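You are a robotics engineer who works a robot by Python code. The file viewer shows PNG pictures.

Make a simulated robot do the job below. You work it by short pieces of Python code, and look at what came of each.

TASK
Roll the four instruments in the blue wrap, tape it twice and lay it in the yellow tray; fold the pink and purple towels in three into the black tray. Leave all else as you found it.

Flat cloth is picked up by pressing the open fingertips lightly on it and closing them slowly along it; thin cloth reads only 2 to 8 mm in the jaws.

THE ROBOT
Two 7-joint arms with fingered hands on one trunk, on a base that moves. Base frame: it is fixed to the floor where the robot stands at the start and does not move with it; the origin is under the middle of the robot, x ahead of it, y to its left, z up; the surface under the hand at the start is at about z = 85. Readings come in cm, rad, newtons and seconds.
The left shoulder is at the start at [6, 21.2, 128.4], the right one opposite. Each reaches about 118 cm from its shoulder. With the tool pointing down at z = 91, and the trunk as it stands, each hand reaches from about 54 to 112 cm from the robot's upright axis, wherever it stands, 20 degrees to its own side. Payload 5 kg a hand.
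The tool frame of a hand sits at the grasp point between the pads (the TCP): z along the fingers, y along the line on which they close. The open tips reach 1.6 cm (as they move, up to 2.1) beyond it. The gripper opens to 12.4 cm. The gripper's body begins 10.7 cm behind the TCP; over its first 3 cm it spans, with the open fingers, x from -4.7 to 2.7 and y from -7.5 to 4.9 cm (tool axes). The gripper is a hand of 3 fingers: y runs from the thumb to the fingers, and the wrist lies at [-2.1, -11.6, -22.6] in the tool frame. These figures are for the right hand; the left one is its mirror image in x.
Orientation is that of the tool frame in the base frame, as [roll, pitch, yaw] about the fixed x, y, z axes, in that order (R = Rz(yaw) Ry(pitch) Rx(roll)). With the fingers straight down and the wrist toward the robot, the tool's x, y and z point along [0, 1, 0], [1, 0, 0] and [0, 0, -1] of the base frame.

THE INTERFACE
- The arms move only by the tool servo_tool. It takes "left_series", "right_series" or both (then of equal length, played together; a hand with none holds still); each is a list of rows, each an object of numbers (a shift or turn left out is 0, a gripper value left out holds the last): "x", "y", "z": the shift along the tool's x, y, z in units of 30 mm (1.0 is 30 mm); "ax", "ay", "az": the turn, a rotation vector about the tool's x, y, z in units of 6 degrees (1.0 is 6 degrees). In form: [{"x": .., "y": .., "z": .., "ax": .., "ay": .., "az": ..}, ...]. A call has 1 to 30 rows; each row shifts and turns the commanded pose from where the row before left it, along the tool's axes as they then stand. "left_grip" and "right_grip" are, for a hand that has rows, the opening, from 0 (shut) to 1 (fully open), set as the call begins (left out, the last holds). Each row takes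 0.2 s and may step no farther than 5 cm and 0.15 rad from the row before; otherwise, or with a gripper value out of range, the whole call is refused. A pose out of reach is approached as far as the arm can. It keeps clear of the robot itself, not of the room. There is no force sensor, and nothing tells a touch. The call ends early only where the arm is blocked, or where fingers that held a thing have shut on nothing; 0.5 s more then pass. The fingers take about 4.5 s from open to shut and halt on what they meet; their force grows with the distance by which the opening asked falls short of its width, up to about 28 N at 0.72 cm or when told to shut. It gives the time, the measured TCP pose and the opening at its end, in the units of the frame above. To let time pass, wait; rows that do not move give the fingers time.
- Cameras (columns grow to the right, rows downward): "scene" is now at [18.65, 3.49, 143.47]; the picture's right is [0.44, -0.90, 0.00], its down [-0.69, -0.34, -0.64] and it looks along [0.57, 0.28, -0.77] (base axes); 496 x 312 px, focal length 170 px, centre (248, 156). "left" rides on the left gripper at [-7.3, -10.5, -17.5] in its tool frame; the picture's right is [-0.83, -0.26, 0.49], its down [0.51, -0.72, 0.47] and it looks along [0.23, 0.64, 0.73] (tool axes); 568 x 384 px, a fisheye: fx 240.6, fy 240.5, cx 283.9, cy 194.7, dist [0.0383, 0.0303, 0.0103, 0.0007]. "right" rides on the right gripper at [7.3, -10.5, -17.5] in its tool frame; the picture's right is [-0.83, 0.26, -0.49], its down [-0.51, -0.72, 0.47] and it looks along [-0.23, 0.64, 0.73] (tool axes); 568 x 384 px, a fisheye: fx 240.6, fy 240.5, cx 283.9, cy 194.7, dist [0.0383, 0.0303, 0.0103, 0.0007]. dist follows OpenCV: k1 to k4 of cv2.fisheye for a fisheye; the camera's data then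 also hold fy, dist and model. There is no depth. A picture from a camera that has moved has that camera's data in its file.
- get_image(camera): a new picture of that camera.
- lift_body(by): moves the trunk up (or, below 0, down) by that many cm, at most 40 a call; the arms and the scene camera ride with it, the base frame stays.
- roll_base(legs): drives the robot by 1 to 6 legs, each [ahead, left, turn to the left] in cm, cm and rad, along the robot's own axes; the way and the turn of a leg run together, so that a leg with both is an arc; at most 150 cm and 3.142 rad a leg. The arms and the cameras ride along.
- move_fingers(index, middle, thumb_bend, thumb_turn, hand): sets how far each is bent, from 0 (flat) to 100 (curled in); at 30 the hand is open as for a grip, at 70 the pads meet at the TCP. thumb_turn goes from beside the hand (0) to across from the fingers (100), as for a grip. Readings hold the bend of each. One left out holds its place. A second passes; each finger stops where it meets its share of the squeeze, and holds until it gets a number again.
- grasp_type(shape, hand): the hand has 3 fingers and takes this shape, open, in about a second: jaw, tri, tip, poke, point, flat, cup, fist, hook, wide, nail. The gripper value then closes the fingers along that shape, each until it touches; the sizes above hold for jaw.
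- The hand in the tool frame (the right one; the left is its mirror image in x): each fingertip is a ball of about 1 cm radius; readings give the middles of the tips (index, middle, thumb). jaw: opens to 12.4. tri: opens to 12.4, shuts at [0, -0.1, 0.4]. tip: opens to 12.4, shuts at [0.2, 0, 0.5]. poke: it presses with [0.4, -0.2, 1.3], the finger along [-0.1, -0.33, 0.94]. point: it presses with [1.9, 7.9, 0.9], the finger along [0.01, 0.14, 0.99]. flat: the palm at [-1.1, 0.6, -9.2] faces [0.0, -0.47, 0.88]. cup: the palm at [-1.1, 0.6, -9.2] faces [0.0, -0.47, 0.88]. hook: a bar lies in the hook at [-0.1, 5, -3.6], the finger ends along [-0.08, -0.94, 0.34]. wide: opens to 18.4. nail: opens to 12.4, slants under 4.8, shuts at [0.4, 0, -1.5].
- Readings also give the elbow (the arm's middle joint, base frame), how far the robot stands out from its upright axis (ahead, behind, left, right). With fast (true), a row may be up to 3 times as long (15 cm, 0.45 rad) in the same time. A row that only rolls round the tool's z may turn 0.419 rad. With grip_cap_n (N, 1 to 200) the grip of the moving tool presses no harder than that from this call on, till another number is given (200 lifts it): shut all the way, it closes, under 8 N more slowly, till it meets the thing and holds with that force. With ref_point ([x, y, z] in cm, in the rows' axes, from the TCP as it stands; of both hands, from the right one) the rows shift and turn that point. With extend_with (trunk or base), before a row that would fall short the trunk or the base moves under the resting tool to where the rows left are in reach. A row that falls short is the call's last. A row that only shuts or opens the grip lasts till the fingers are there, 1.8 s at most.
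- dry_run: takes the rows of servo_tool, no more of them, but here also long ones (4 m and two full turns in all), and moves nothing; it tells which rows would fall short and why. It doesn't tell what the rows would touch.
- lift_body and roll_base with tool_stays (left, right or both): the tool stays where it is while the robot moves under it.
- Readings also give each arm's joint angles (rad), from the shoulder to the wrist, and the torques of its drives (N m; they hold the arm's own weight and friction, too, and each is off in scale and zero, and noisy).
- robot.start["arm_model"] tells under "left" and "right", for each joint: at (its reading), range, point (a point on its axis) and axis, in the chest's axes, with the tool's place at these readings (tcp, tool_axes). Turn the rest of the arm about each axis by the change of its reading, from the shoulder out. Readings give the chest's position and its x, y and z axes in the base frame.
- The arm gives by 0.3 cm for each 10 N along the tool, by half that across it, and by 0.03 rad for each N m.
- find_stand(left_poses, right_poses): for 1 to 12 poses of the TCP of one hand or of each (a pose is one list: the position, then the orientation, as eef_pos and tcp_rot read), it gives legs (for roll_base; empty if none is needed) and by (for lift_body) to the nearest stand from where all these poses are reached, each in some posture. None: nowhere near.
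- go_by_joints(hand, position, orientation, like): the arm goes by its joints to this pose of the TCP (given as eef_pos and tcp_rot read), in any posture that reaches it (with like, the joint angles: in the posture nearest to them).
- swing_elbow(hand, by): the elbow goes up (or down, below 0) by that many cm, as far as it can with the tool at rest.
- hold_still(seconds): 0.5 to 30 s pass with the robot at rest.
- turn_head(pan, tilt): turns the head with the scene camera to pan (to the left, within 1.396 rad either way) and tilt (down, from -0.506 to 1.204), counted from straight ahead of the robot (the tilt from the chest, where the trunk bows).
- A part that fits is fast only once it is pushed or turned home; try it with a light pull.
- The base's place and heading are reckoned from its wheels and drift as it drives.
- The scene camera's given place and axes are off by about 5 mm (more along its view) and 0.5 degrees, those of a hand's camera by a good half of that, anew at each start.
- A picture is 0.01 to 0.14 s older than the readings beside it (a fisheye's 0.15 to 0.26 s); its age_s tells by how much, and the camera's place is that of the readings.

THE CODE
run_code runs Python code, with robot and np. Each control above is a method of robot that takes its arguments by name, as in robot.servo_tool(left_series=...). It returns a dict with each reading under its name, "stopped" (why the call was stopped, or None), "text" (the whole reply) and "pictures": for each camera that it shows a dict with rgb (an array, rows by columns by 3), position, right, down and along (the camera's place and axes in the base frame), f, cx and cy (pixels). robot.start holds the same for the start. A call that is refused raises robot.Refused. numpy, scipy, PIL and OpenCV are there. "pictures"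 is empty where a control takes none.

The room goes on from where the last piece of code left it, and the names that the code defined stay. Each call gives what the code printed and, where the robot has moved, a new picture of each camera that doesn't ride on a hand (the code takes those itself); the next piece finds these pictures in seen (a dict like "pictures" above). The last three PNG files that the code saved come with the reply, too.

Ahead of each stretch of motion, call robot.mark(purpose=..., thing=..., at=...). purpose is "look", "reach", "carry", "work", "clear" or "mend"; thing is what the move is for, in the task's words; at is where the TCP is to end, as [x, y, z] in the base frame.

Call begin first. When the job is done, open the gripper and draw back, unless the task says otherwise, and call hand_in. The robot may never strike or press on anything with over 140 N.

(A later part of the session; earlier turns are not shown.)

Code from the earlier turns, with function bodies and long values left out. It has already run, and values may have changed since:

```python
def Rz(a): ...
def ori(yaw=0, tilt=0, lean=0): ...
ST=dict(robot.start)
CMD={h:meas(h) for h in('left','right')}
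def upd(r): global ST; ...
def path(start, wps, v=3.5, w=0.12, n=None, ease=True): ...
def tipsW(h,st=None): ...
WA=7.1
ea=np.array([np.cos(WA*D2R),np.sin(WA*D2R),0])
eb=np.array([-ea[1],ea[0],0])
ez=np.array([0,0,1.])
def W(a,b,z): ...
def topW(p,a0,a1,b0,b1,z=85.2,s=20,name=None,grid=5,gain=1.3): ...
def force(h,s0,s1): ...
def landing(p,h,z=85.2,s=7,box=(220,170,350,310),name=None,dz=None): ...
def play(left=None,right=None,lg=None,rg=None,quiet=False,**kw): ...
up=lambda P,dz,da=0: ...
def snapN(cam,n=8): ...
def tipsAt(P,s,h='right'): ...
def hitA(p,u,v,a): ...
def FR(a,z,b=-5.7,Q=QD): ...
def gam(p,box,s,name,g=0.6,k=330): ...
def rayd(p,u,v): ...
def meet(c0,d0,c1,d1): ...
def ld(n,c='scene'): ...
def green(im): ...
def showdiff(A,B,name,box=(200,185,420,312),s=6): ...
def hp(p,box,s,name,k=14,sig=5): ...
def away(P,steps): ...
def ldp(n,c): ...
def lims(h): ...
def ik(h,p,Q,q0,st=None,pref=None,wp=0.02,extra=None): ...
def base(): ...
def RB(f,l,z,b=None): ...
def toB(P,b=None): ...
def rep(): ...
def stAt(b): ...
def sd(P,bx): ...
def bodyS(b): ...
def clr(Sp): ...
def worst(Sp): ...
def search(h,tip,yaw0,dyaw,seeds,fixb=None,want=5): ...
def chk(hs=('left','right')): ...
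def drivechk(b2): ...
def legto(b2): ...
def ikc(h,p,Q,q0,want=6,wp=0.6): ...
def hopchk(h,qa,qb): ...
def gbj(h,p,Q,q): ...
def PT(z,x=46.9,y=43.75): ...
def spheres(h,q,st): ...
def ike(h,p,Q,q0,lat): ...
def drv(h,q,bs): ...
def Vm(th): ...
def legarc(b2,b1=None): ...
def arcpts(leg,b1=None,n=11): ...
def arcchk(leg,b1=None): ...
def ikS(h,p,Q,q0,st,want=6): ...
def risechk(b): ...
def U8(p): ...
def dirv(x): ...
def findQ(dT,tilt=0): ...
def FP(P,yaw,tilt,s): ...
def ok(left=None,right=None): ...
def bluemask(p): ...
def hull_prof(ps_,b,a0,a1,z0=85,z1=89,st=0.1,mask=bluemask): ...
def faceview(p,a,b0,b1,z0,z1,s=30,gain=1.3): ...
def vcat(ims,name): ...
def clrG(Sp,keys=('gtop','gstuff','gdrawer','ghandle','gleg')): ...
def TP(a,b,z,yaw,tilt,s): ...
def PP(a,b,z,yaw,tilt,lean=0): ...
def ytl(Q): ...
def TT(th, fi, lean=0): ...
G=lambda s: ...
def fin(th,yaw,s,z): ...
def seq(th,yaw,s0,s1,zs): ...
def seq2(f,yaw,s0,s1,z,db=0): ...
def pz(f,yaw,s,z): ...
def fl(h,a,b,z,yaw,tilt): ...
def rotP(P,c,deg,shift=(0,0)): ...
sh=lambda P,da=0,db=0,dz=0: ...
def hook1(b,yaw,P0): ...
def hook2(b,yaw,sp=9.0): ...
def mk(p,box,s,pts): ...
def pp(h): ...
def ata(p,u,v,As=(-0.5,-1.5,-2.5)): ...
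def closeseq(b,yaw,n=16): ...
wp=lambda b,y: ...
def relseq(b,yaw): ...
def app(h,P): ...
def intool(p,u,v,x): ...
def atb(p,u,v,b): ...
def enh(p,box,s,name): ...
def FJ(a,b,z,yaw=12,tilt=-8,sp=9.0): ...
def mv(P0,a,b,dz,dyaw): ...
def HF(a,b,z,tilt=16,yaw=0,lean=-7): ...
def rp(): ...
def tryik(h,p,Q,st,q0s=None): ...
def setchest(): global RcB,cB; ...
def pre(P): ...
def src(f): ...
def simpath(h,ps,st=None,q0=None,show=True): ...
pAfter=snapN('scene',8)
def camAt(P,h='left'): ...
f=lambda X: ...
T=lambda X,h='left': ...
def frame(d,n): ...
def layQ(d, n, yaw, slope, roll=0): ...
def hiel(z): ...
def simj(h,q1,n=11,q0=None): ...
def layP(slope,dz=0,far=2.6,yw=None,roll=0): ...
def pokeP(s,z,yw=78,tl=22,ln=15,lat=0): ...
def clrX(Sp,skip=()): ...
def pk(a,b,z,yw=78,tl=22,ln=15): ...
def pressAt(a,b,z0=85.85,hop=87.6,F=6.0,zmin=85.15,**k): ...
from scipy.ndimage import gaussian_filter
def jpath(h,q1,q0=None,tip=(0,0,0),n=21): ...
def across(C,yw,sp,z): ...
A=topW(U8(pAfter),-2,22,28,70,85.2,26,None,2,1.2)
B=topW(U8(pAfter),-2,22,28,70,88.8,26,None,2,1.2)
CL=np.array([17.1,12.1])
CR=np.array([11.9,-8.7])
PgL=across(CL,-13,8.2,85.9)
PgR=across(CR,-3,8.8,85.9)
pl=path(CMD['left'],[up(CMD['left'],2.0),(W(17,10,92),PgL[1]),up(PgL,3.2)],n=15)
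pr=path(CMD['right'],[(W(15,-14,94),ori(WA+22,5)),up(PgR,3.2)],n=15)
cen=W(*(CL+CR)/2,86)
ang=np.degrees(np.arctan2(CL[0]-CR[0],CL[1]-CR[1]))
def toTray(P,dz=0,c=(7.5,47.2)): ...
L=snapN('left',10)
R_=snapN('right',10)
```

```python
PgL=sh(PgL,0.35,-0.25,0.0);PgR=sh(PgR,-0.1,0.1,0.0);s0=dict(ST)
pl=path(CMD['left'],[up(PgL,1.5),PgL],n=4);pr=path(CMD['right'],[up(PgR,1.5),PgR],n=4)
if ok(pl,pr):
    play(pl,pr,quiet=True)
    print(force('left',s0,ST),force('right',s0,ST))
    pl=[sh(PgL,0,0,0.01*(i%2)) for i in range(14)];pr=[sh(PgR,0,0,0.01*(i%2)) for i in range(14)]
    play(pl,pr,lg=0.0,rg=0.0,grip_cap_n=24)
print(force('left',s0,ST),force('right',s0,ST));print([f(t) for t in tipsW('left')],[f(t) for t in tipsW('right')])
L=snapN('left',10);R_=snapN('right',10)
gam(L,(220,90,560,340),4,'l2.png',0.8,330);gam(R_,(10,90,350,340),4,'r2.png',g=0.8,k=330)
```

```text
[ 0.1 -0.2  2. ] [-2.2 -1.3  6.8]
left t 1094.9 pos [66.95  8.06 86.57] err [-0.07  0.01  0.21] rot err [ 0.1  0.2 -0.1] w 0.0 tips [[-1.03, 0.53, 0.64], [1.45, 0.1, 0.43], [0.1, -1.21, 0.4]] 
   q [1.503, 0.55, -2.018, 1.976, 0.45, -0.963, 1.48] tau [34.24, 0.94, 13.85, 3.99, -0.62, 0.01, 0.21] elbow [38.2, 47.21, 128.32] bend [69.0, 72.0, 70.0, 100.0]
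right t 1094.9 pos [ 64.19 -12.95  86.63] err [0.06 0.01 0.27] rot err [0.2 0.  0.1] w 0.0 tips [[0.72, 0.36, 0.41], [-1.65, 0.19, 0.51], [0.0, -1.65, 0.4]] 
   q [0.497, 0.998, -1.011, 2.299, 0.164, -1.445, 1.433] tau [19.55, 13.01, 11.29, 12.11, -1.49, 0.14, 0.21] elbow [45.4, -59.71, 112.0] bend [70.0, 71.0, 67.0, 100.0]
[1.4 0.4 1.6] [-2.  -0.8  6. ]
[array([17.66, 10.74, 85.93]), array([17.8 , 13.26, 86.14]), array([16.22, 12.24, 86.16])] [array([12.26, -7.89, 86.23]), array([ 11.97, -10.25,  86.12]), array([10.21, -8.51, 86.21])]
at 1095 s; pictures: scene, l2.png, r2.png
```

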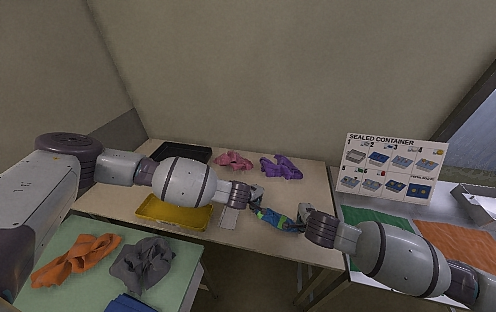

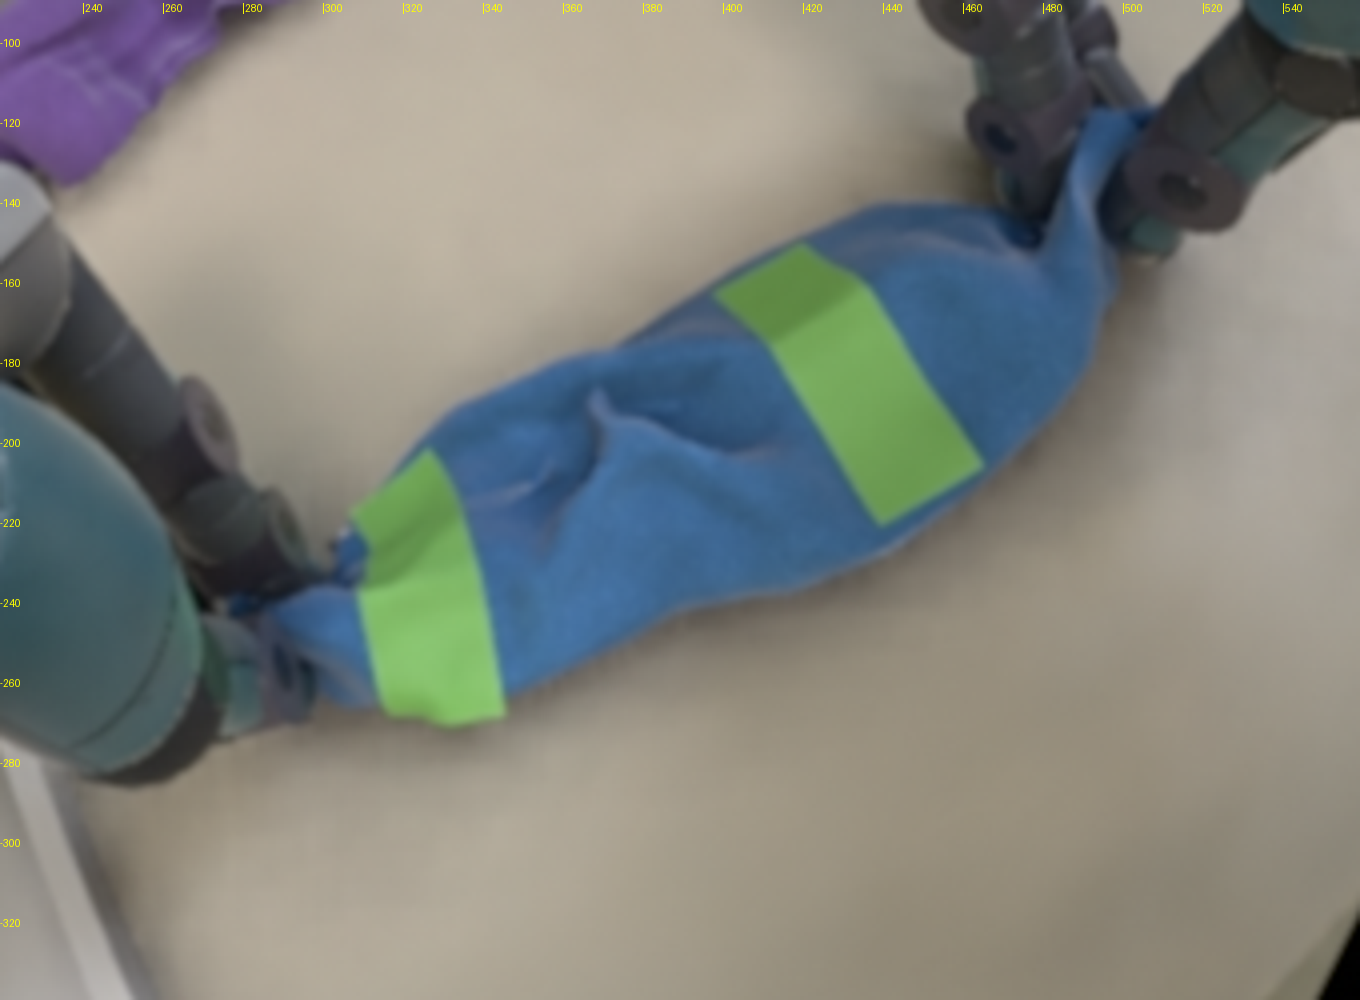

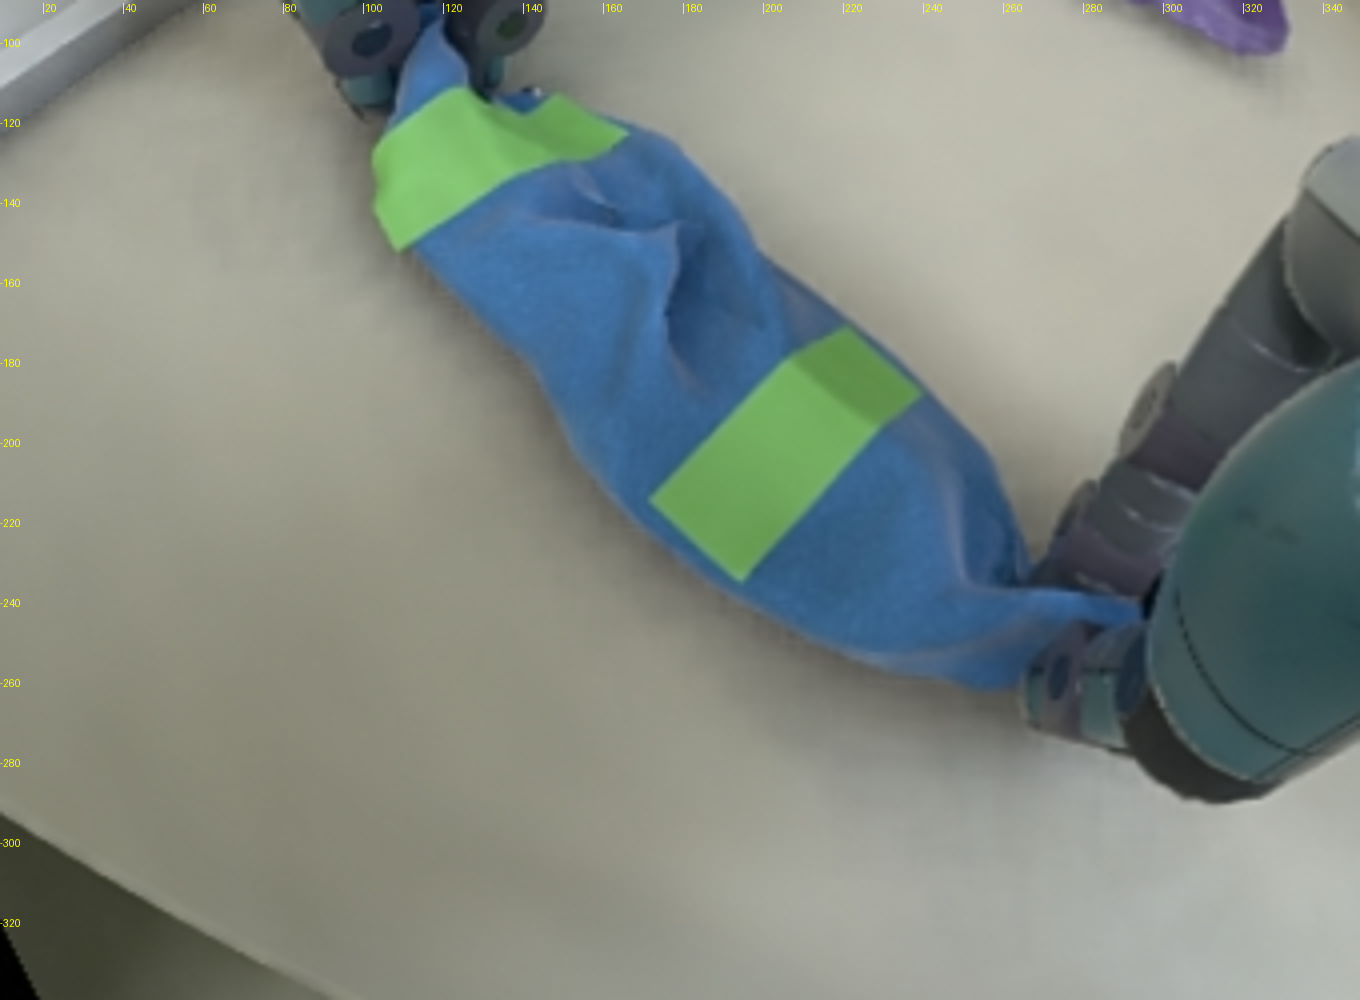

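```python
ax=W(*CL,0)-W(*CR,0);ax/=np.linalg.norm(ax)
PL1=(PgL[0]+4.7*ez-0.25*ax,PgL[1]);PR1=(PgR[0]+4.7*ez+0.25*ax,PgR[1])
pl=path(CMD['left'],[PL1],n=7);pr=path(CMD['right'],[PR1],n=7)
robot.mark(purpose='carry',thing='blue wrap',at=[float(x) for x in toTray(PgL)[0]])
if ok(pl,pr):play(pl,pr)
print(force('left',s0,ST),force('right',s0,ST))
L=snapN('left',10);R_=snapN('right',10)
gam(L,(220,90,560,340),4,'l2.png',0.8,330);gam(R_,(10,90,350,340),4,'r2.png',g=0.8,k=330)
```

```text
left t 1096.9 pos [66.97  7.86 91.03] err [-0.03  0.05 -0.02] rot err [0.2 0.1 0. ] w 0.0 tips [[-1.03, 0.53, 0.64], [1.45, 0.1, 0.43], [0.1, -1.21, 0.4]] 
   q [1.566, 0.565, -1.998, 2.037, 0.52, -1.0, 1.463] tau [36.64, 0.45, 17.9, 2.49, -0.93, 0.27, 0.09] elbow [38.19, 47.91, 131.1] bend [69.0, 72.0, 70.0, 100.0]
right t 1096.9 pos [ 64.24 -12.7   91.1 ] err [0.08 0.02 0.05] rot err [ 0.1 -0.1  0.1] w 0.0 tips [[0.72, 0.36, 0.41], [-1.65, 0.19, 0.51], [0.0, -1.65, 0.4]] 
   q [0.538, 1.009, -0.969, 2.365, 0.232, -1.522, 1.41] tau [21.05, 13.13, 12.67, 13.6, -1.87, 0.38, 0.18] elbow [46.39, -59.69, 113.11] bend [70.0, 71.0, 67.0, 100.0]
[ 0.2  0.8 -1.9] [-1.7 -1.   2.1]
at 1097 s; pictures: scene, l2.png, r2.png
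```

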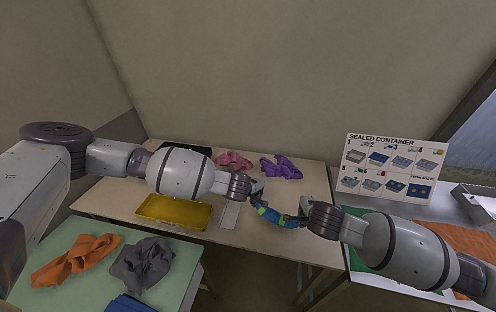

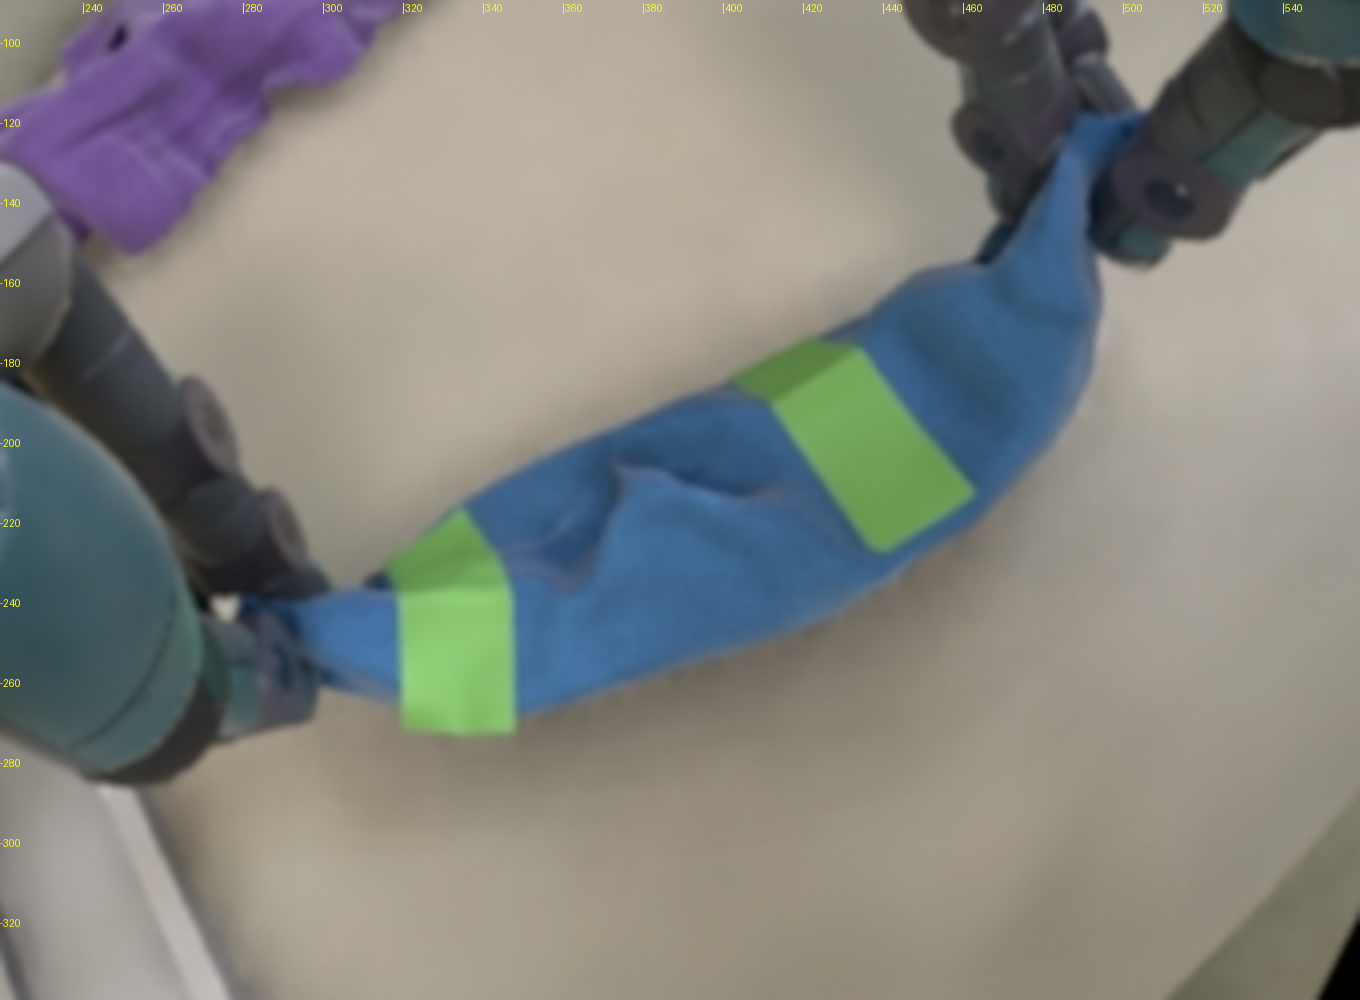

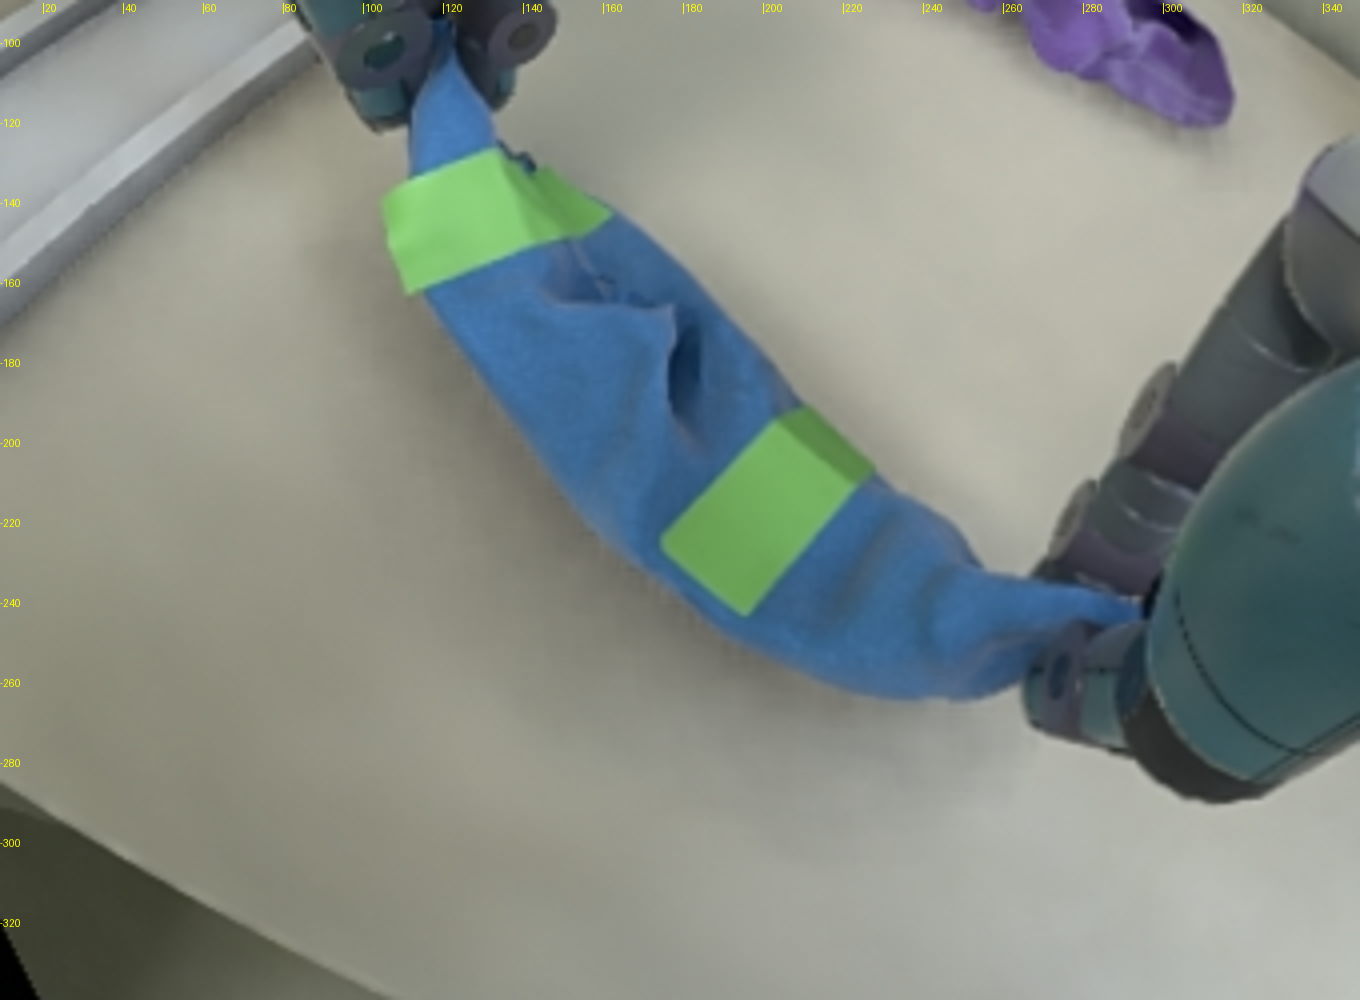

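```python
def rigid(P,c0,c1,ang,dz): 
    M=Rz(ang);return (c1+dz*ez+M@(P[0]-c0),M@P[1])
c0=cen.copy();c1=W(7.6,47.2,86)
ctr=path((c0,np.eye(3)),[(c0+3.5*ez+0.3*eb,Rz(0.5)),(c0+(c1-c0)*0.25+6.5*ez+1.5*ea,Rz(ang*0.3)),(c0+(c1-c0)*0.7+6.7*ez+1.0*ea,Rz(ang*0.8)),(c1+6.0*ez,Rz(ang))],n=22)
pl=[(c+M@(PL1[0]-c0),M@PL1[1]) for c,M in ctr];pr=[(c+M@(PR1[0]-c0),M@PR1[1]) for c,M in ctr]
simpath('left',pl);simpath('right',pr)
if ok(pl,pr):play(pl,pr)
L=snapN('left',10);R_=snapN('right',10)
gam(L,(160,40,568,384),3,'l2.png',0.8,330);gam(R_,(0,40,400,384),3,'r2.png',g=0.8,k=330)
vcat([topW(U8(L),-2,20,28,68,88.8,26,None,2,1.2),topW(U8(R_),-2,20,28,68,88.8,26,None,2,1.2)],'a.png')
```

```text
left max e 0.0 max a 0.0 min clr (15.3, 'gstuff', 14) end q [ 1.86  1.44 -2.17  2.02  0.93 -0.6   0.72] elbow [-0.0, 60.0, 137.0]
right max e 0.0 max a 0.0 min clr (15.0, 'gstuff', 14) end q [ 0.91  0.05 -1.26  1.87  0.14 -1.87  1.31] elbow [53.0, -15.0, 105.0]
left t 1101.9 pos [51.61 52.09 97.12] err [-0.01  0.03  0.07] rot err [ 0.1 -0.1 -0.3] w 0.0 tips [[-1.03, 0.53, 0.64], [1.45, 0.1, 0.43], [0.1, -1.21, 0.4]] 
   q [1.789, 1.447, -2.1, 2.021, 0.939, -0.609, 0.705] tau [21.51, -4.68, 17.41, 1.55, -0.31, 0.97, 0.14] elbow [-0.59, 59.68, 137.0] bend [69.0, 72.0, 70.0, 100.0]
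right t 1101.9 pos [53.9  31.42 97.35] err [ 0.06 -0.05  0.3 ] rot err [ 0.2 -0.2 -0.2] w 0.0 tips [[0.72, 0.36, 0.41], [-1.66, 0.07, 0.42], [0.0, -1.65, 0.4]] 
   q [0.911, 0.052, -1.258, 1.871, 0.143, -1.869, 1.316] tau [34.59, -8.47, 13.54, 14.23, -1.89, 0.55, 0.34] elbow [53.48, -15.01, 105.02] bend [70.0, 72.0, 67.0, 100.0]
at 1102 s; pictures: scene, l2.png, r2.png, a.png
```

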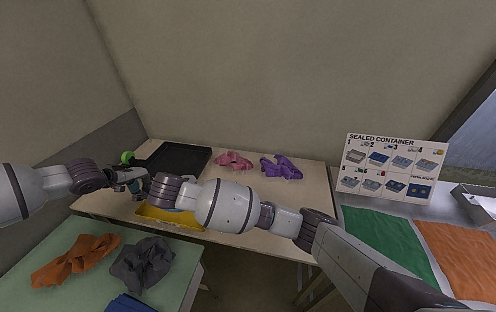

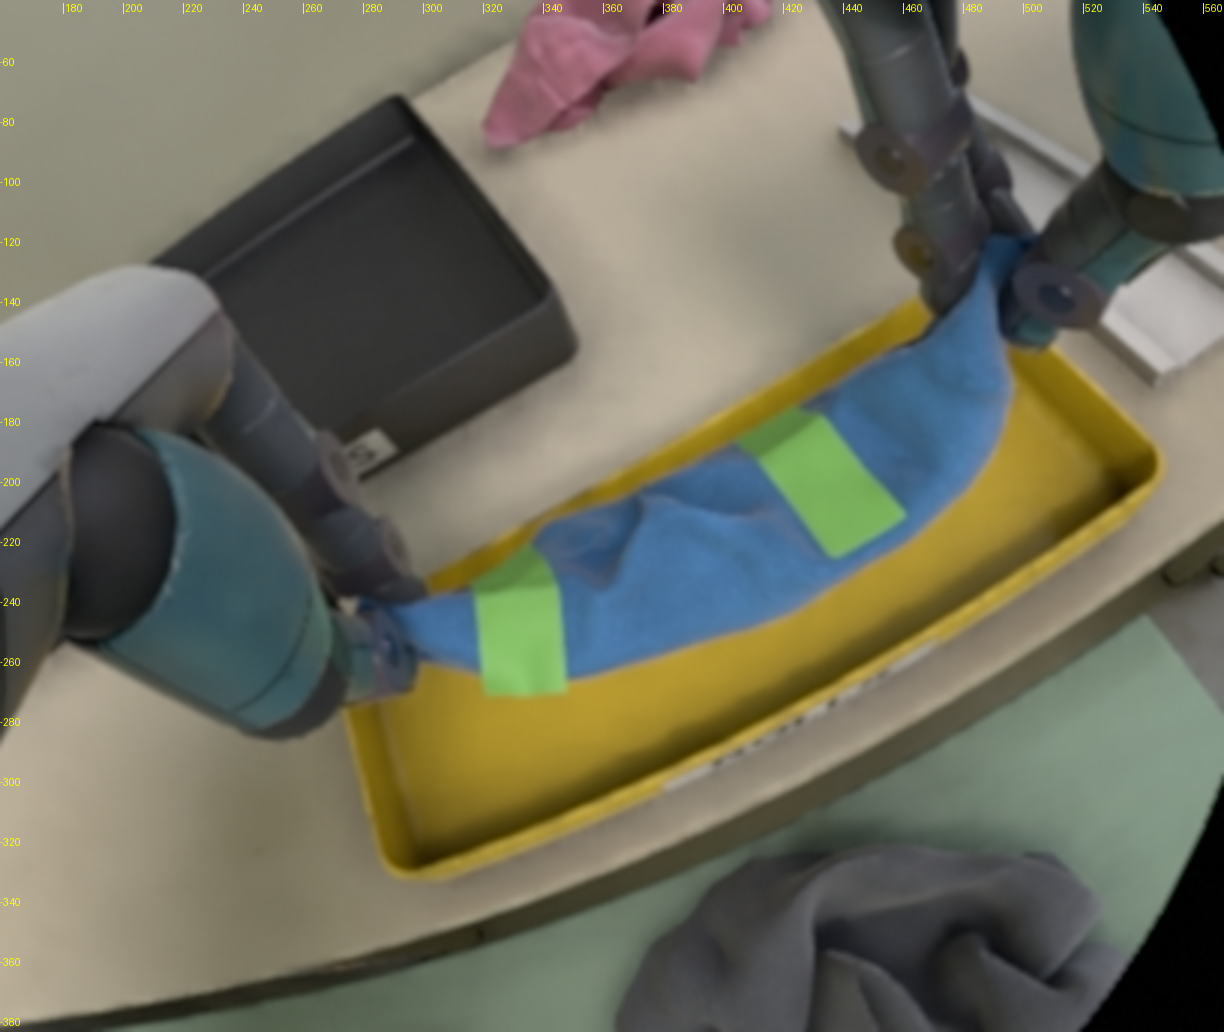

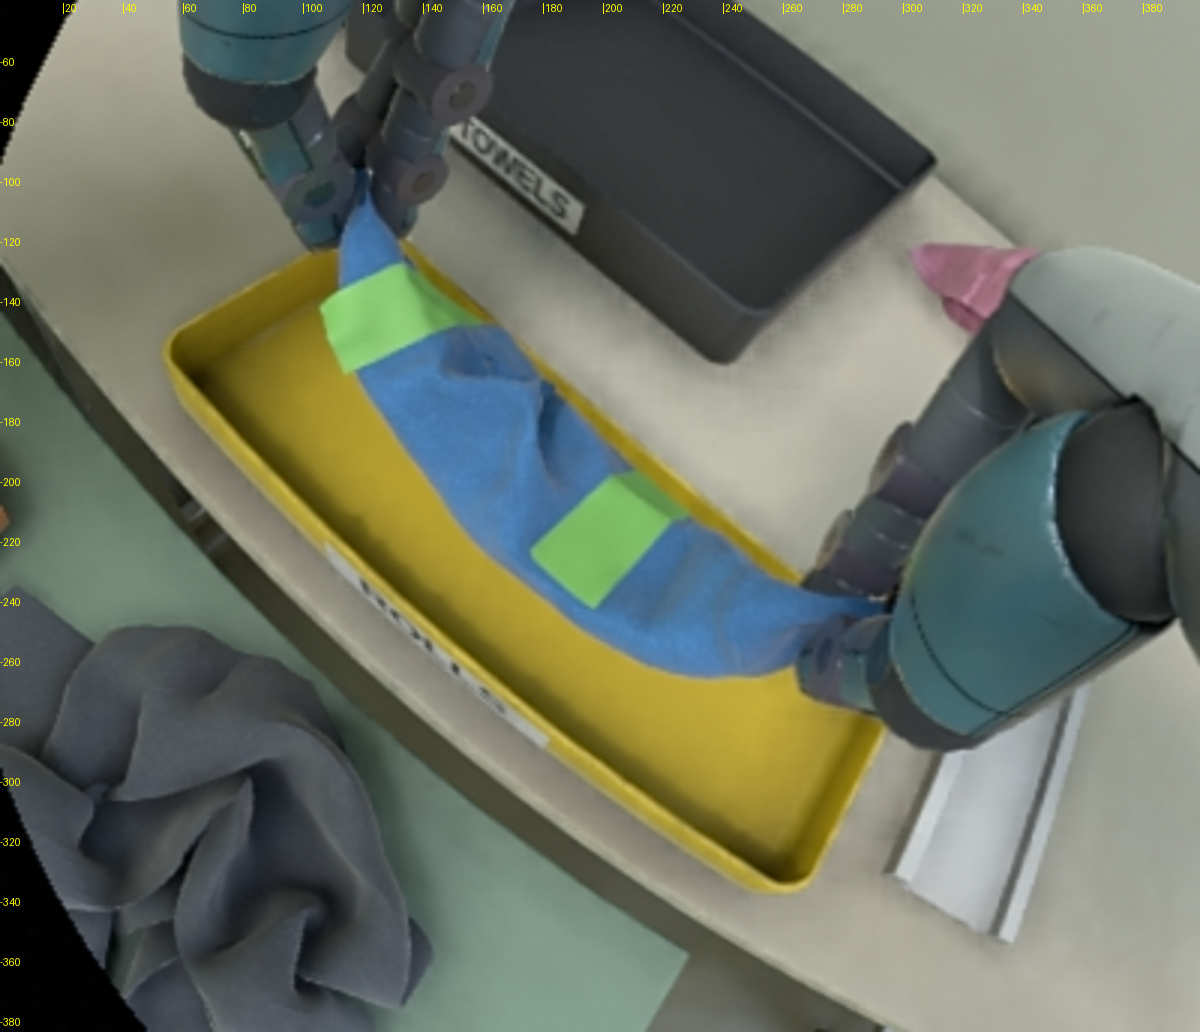

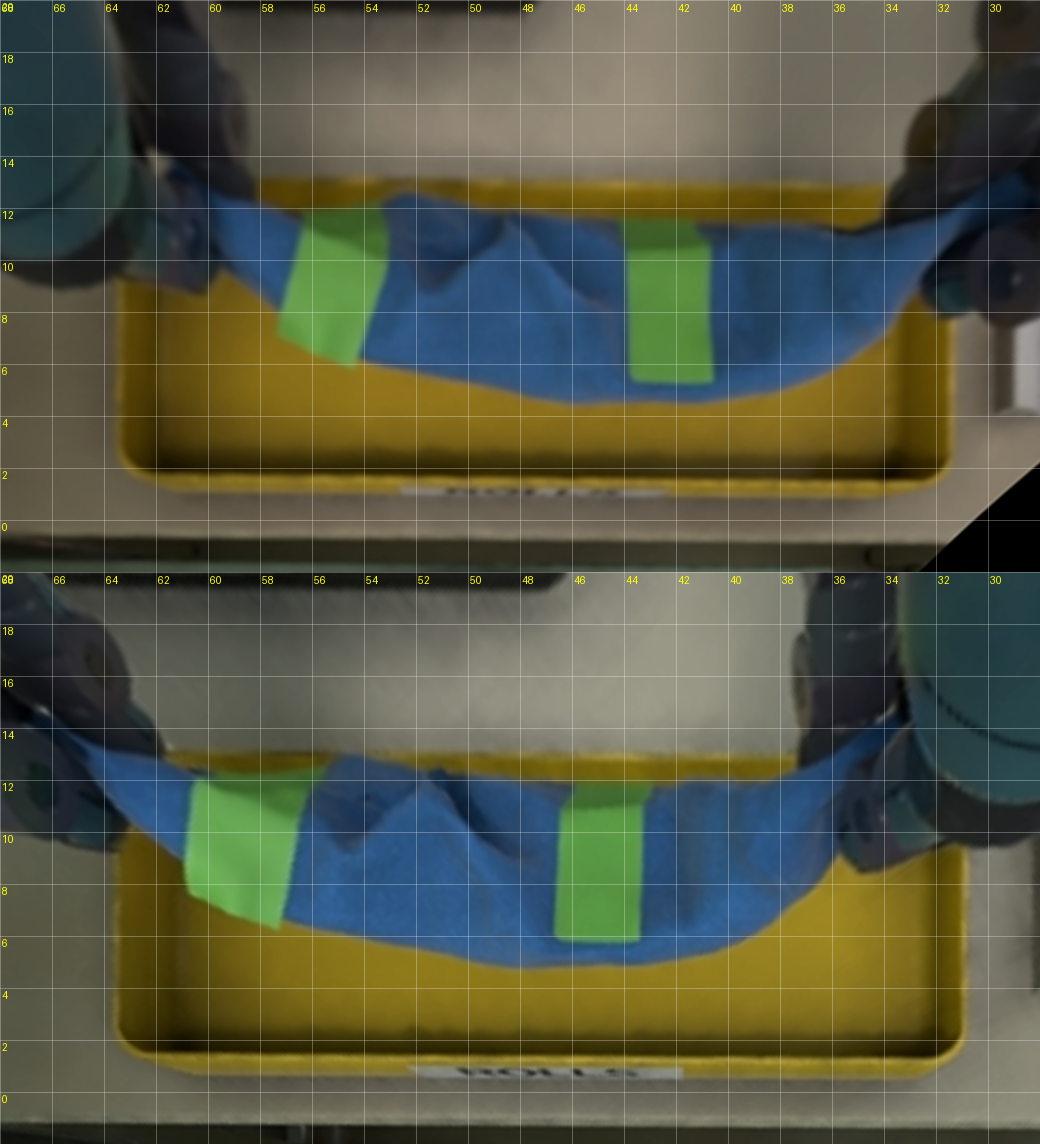

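```python
PLd=sh(CMD['left'],-0.55,0.35,0);PRd=sh(CMD['right'],-0.55,0.05,0)
zt=87.25
PLd=(np.r_[PLd[0][:2],zt],PLd[1]);PRd=(np.r_[PRd[0][:2],zt],PRd[1])
pl=path(CMD['left'],[up(PLd,5),PLd],n=9);pr=path(CMD['right'],[up(PRd,5),PRd],n=9)
s0=dict(ST)
if ok(pl,pr):
    play(pl,pr,quiet=True)
    print(force('left',s0,ST),force('right',s0,ST),[f(t) for t in tipsW('left')],[f(t) for t in tipsW('right')])
    robot.mark(purpose='clear',thing='blue wrap',at=[float(x) for x in up(PLd,10)[0]])
    pl=[PLd]*3+path(PLd,[up(PLd,0.8)],n=4,ease=False);pr=[PRd]*3+path(PRd,[up(PRd,0.8)],n=4,ease=False)
    play(pl,pr,lg=0.28,rg=0.28,grip_cap_n=60)
L=snapN('left',10);R_=snapN('right',10)
gam(L,(200,60,568,340),3,'l2.png',0.8,330);gam(R_,(0,60,360,340),3,'r2.png',g=0.8,k=330)
```

```text
[ 7.6 -0.  -7.6] [ 2.8  1.8 -3.9] [array([ 7.95, 56.9 , 86.64]), array([ 7.47, 59.37, 86.85]), array([ 6.19, 58.  , 86.86])] [array([ 7.21, 37.67, 87.16]), array([ 7.38, 35.27, 87.14]), array([ 5.38, 36.58, 87.13])]
left t 1106.9 pos [50.99 52.39 88.12] err [-0.04  0.05  0.07] rot err [ 0.1 -0.   0.1] w 3.56 tips [[-0.9, 2.72, 0.52], [1.57, 2.69, 0.5], [-0.05, -2.87, 0.4]] 
   q [1.635, 1.367, -2.14, 1.927, 0.684, -0.471, 0.939] tau [21.75, 1.81, 16.4, 1.05, -0.19, 0.95, 0.4] elbow [2.9, 60.09, 135.19] bend [59.0, 59.0, 59.0, 100.0]
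right t 1106.9 pos [53.34 31.46 88.32] err [0.05 0.02 0.27] rot err [ 0.3 -0.1 -0.2] w 3.42 tips [[0.75, 2.76, 0.46], [-1.47, 2.75, 0.54], [-0.02, -2.83, 0.4]] 
   q [0.836, 0.08, -1.333, 1.78, 0.072, -1.724, 1.365] tau [32.82, -8.57, 14.82, 16.42, -1.75, 0.24, 0.13] elbow [51.3, -17.08, 102.29] bend [58.0, 59.0, 59.0, 100.0]
at 1107 s; pictures: scene, l2.png, r2.png
```

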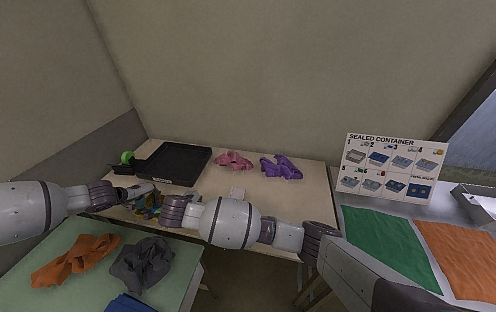

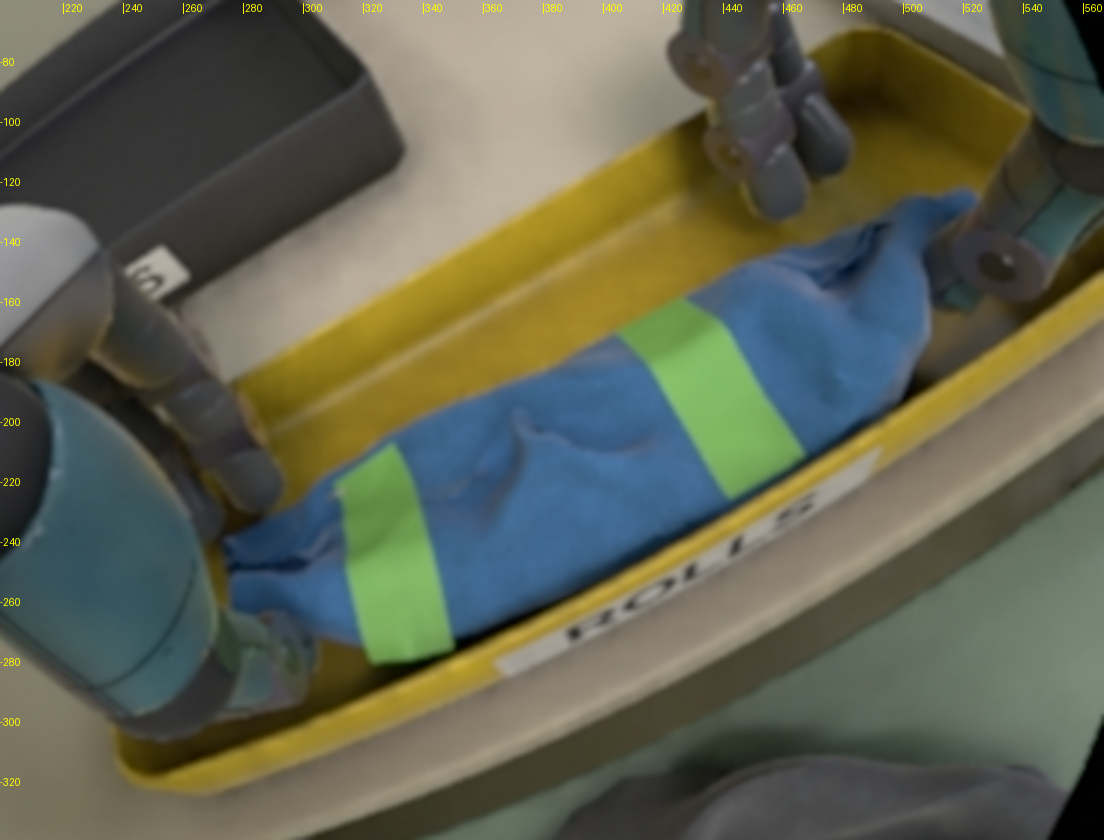

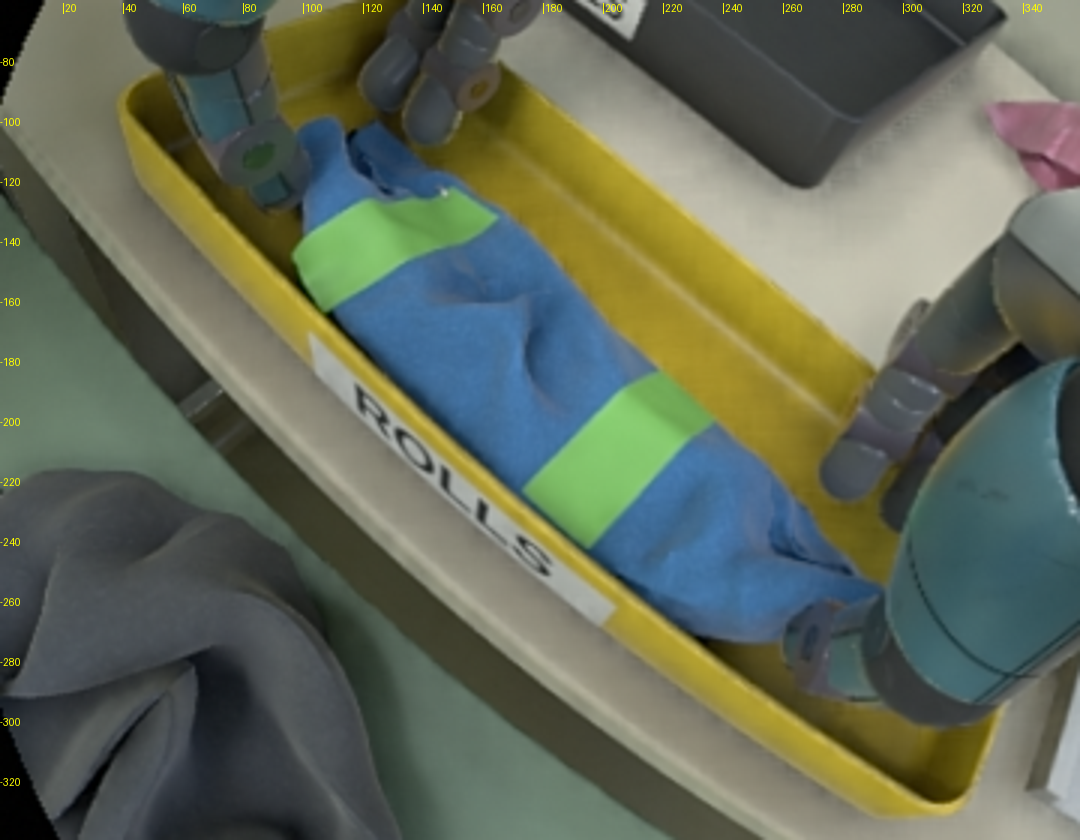

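```python
PLv=(W(38,31,102),ori(WA-15,12));PRv=(W(36,-8,102),ori(WA+12,12))
pl=path(CMD['left'],[sh(CMD['left'],0.3,0,7),(W(22,47,101),ori(WA-6,8)),PLv],n=18)
pr=path(CMD['right'],[sh(CMD['right'],0.3,0,7),(W(20,16,100),ori(WA+12,8)),PRv],n=18)
simpath('left',pl);simpath('right',pr)
if ok(pl,pr):
    robot.mark(purpose='reach',thing='purple towel',at=[float(x) for x in PRv[0]])
    play(pl,pr,quiet=True)
L=snapN('left',12);R_=snapN('right',12);S=snapN('scene',12)
gam(L,(160,0,568,384),3,'l2.png',0.8,330);gam(R_,(0,0,400,384),3,'r2.png',g=0.8,k=330)
gam(S,(120,130,320,245),6,'s1.png',g=0.8,k=360)
```

```text
left max e 0.0 max a 0.0 min clr (8.9, 'gstuff', 14) end q [ 1.71  0.73 -1.94  1.64  0.86 -0.51  0.93] elbow [32.0, 53.0, 137.0]
right max e 0.0 max a 0.0 min clr (8.7, 'gstuff', 14) end q [ 0.89  0.98 -0.93  1.99  0.49 -1.13  0.97] elbow [54.0, -56.0, 119.0]
at 1111 s; pictures: scene, l2.png, r2.png, s1.png
```

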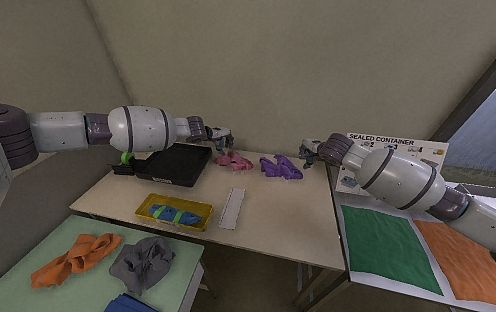

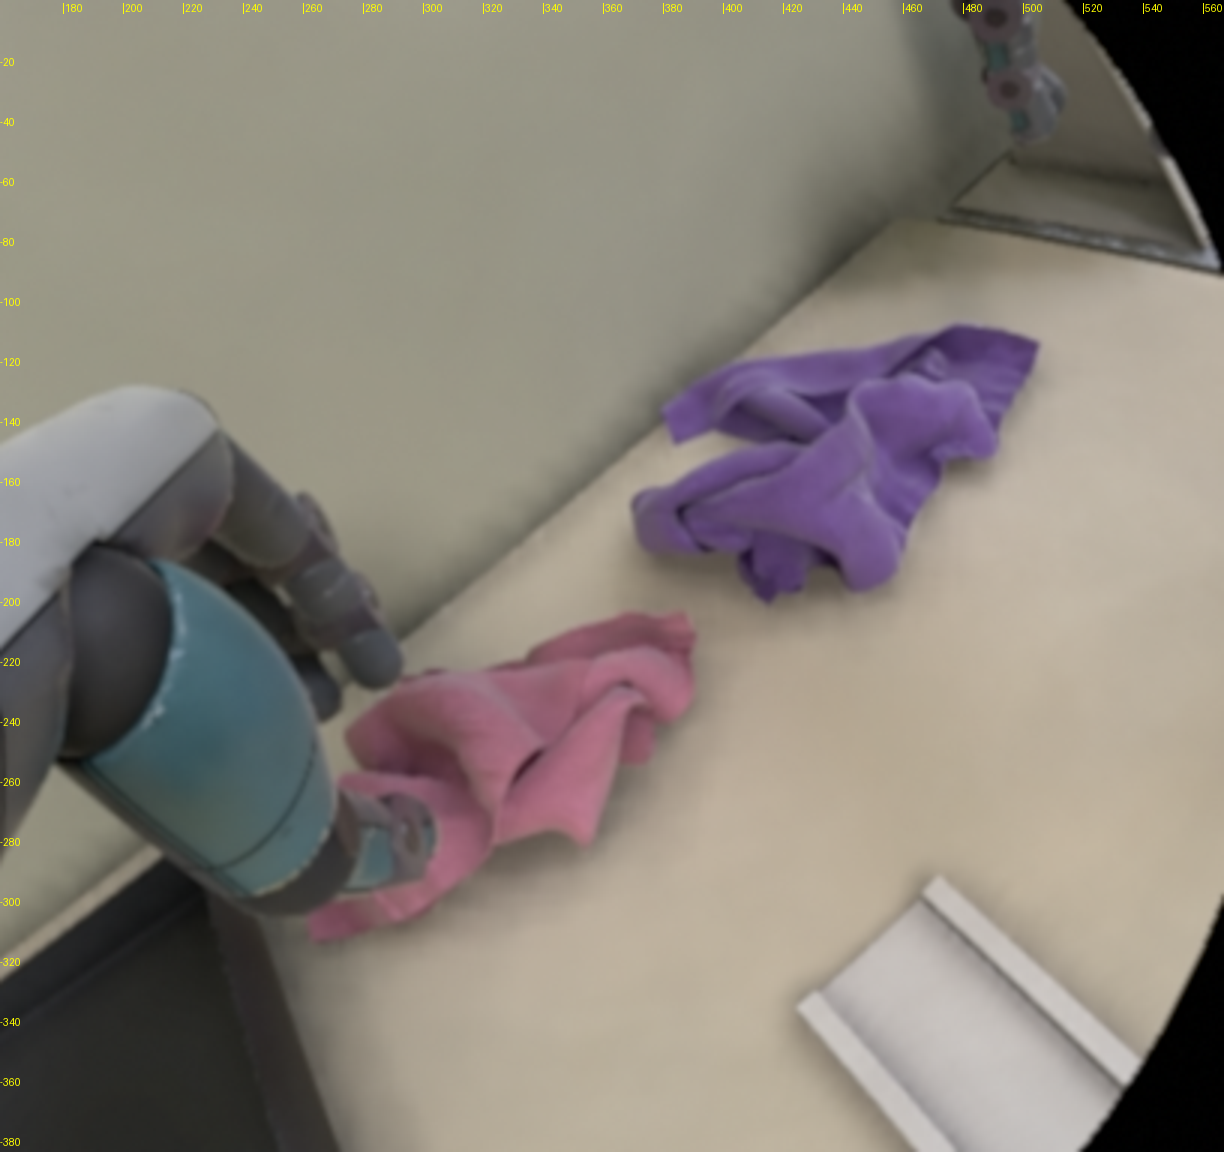

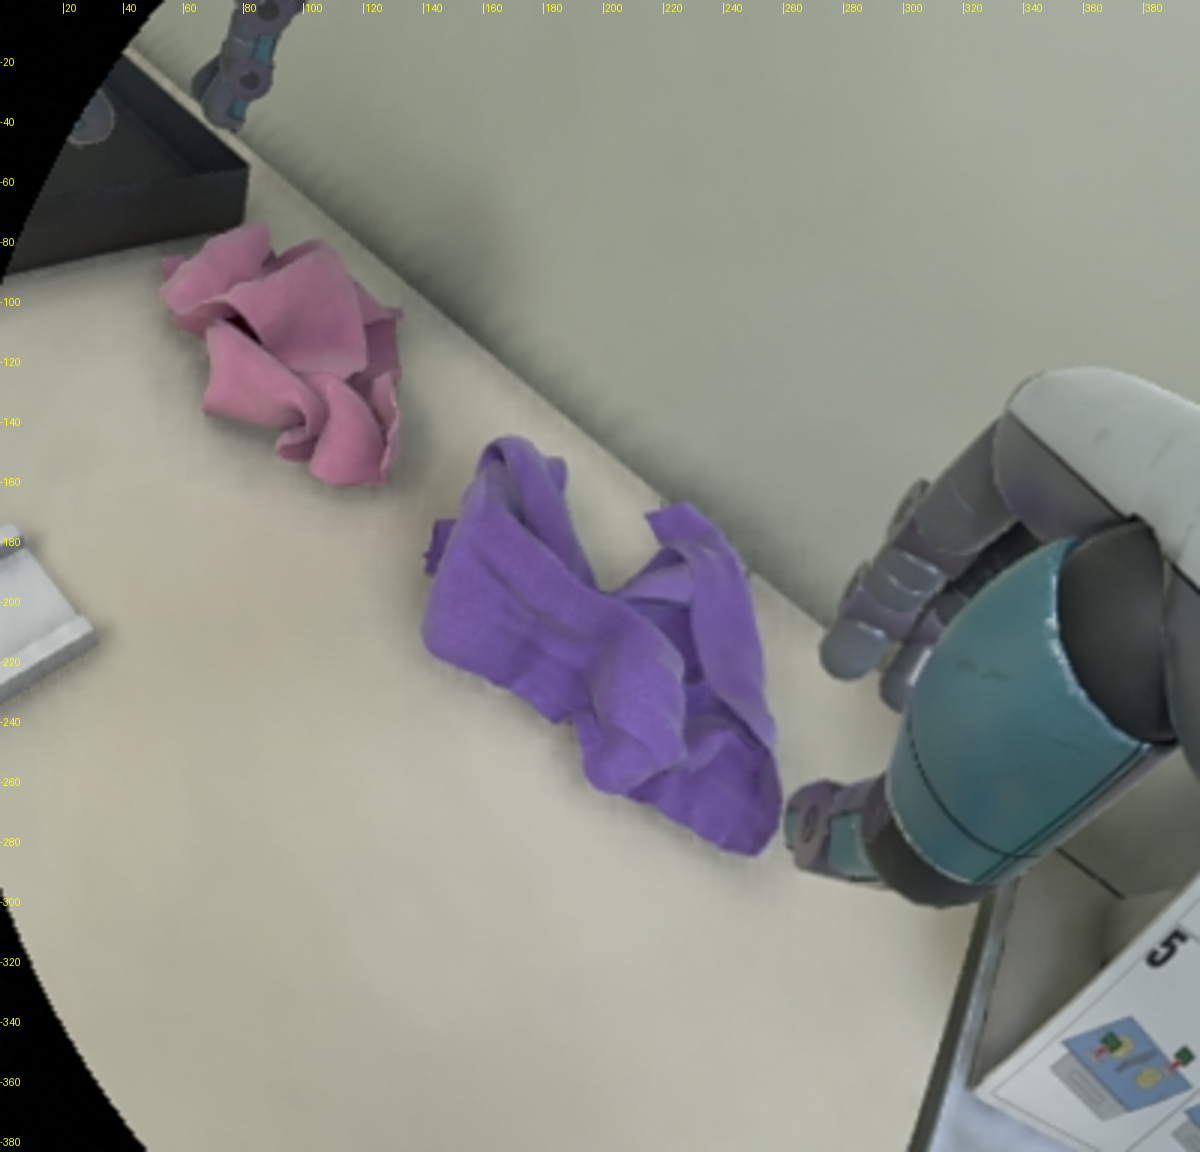

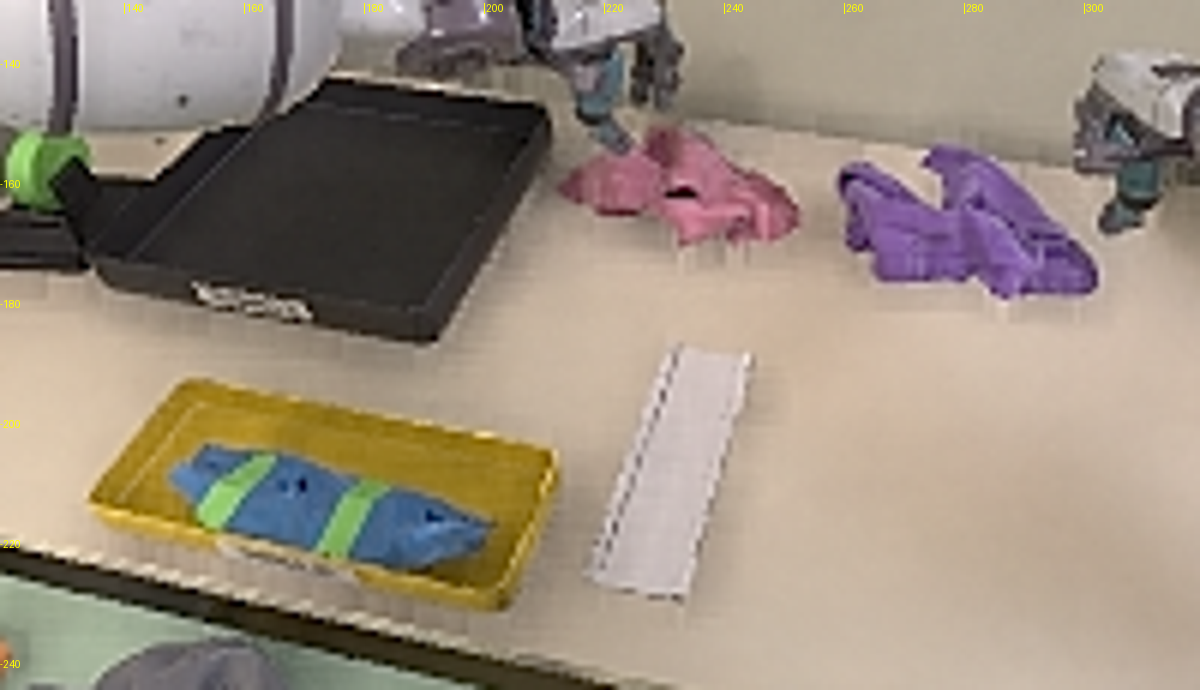

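```python
L=snapN('left',24);R_=snapN('right',24);Lt,Rt_=L,R_
def sharp(p,box,s,name,g=0.9,k=380,amt=1.2):
    u0,v0,u1,v1=box;im=p['rgb'].astype(np.float32);im=im+amt*(im-gaussian_filter(im,(1.5,1.5,0)));q=dict(p);q['rgb']=np.clip(im,0,255)
    return gam(q,box,s,name,g,k)
sharp(L,(360,95,515,210),8,'l2.png');sharp(R_,(130,135,270,295),7,'r2.png',k=330)
vcat([topW(U8(L),34,62,-14,48,86.0,20,None,2,1.5),topW(U8(R_),34,62,-14,48,86.0,20,None,2,1.3)],'a.png')
```

```text
at 1111 s; pictures: l2.png, r2.png, a.png
```

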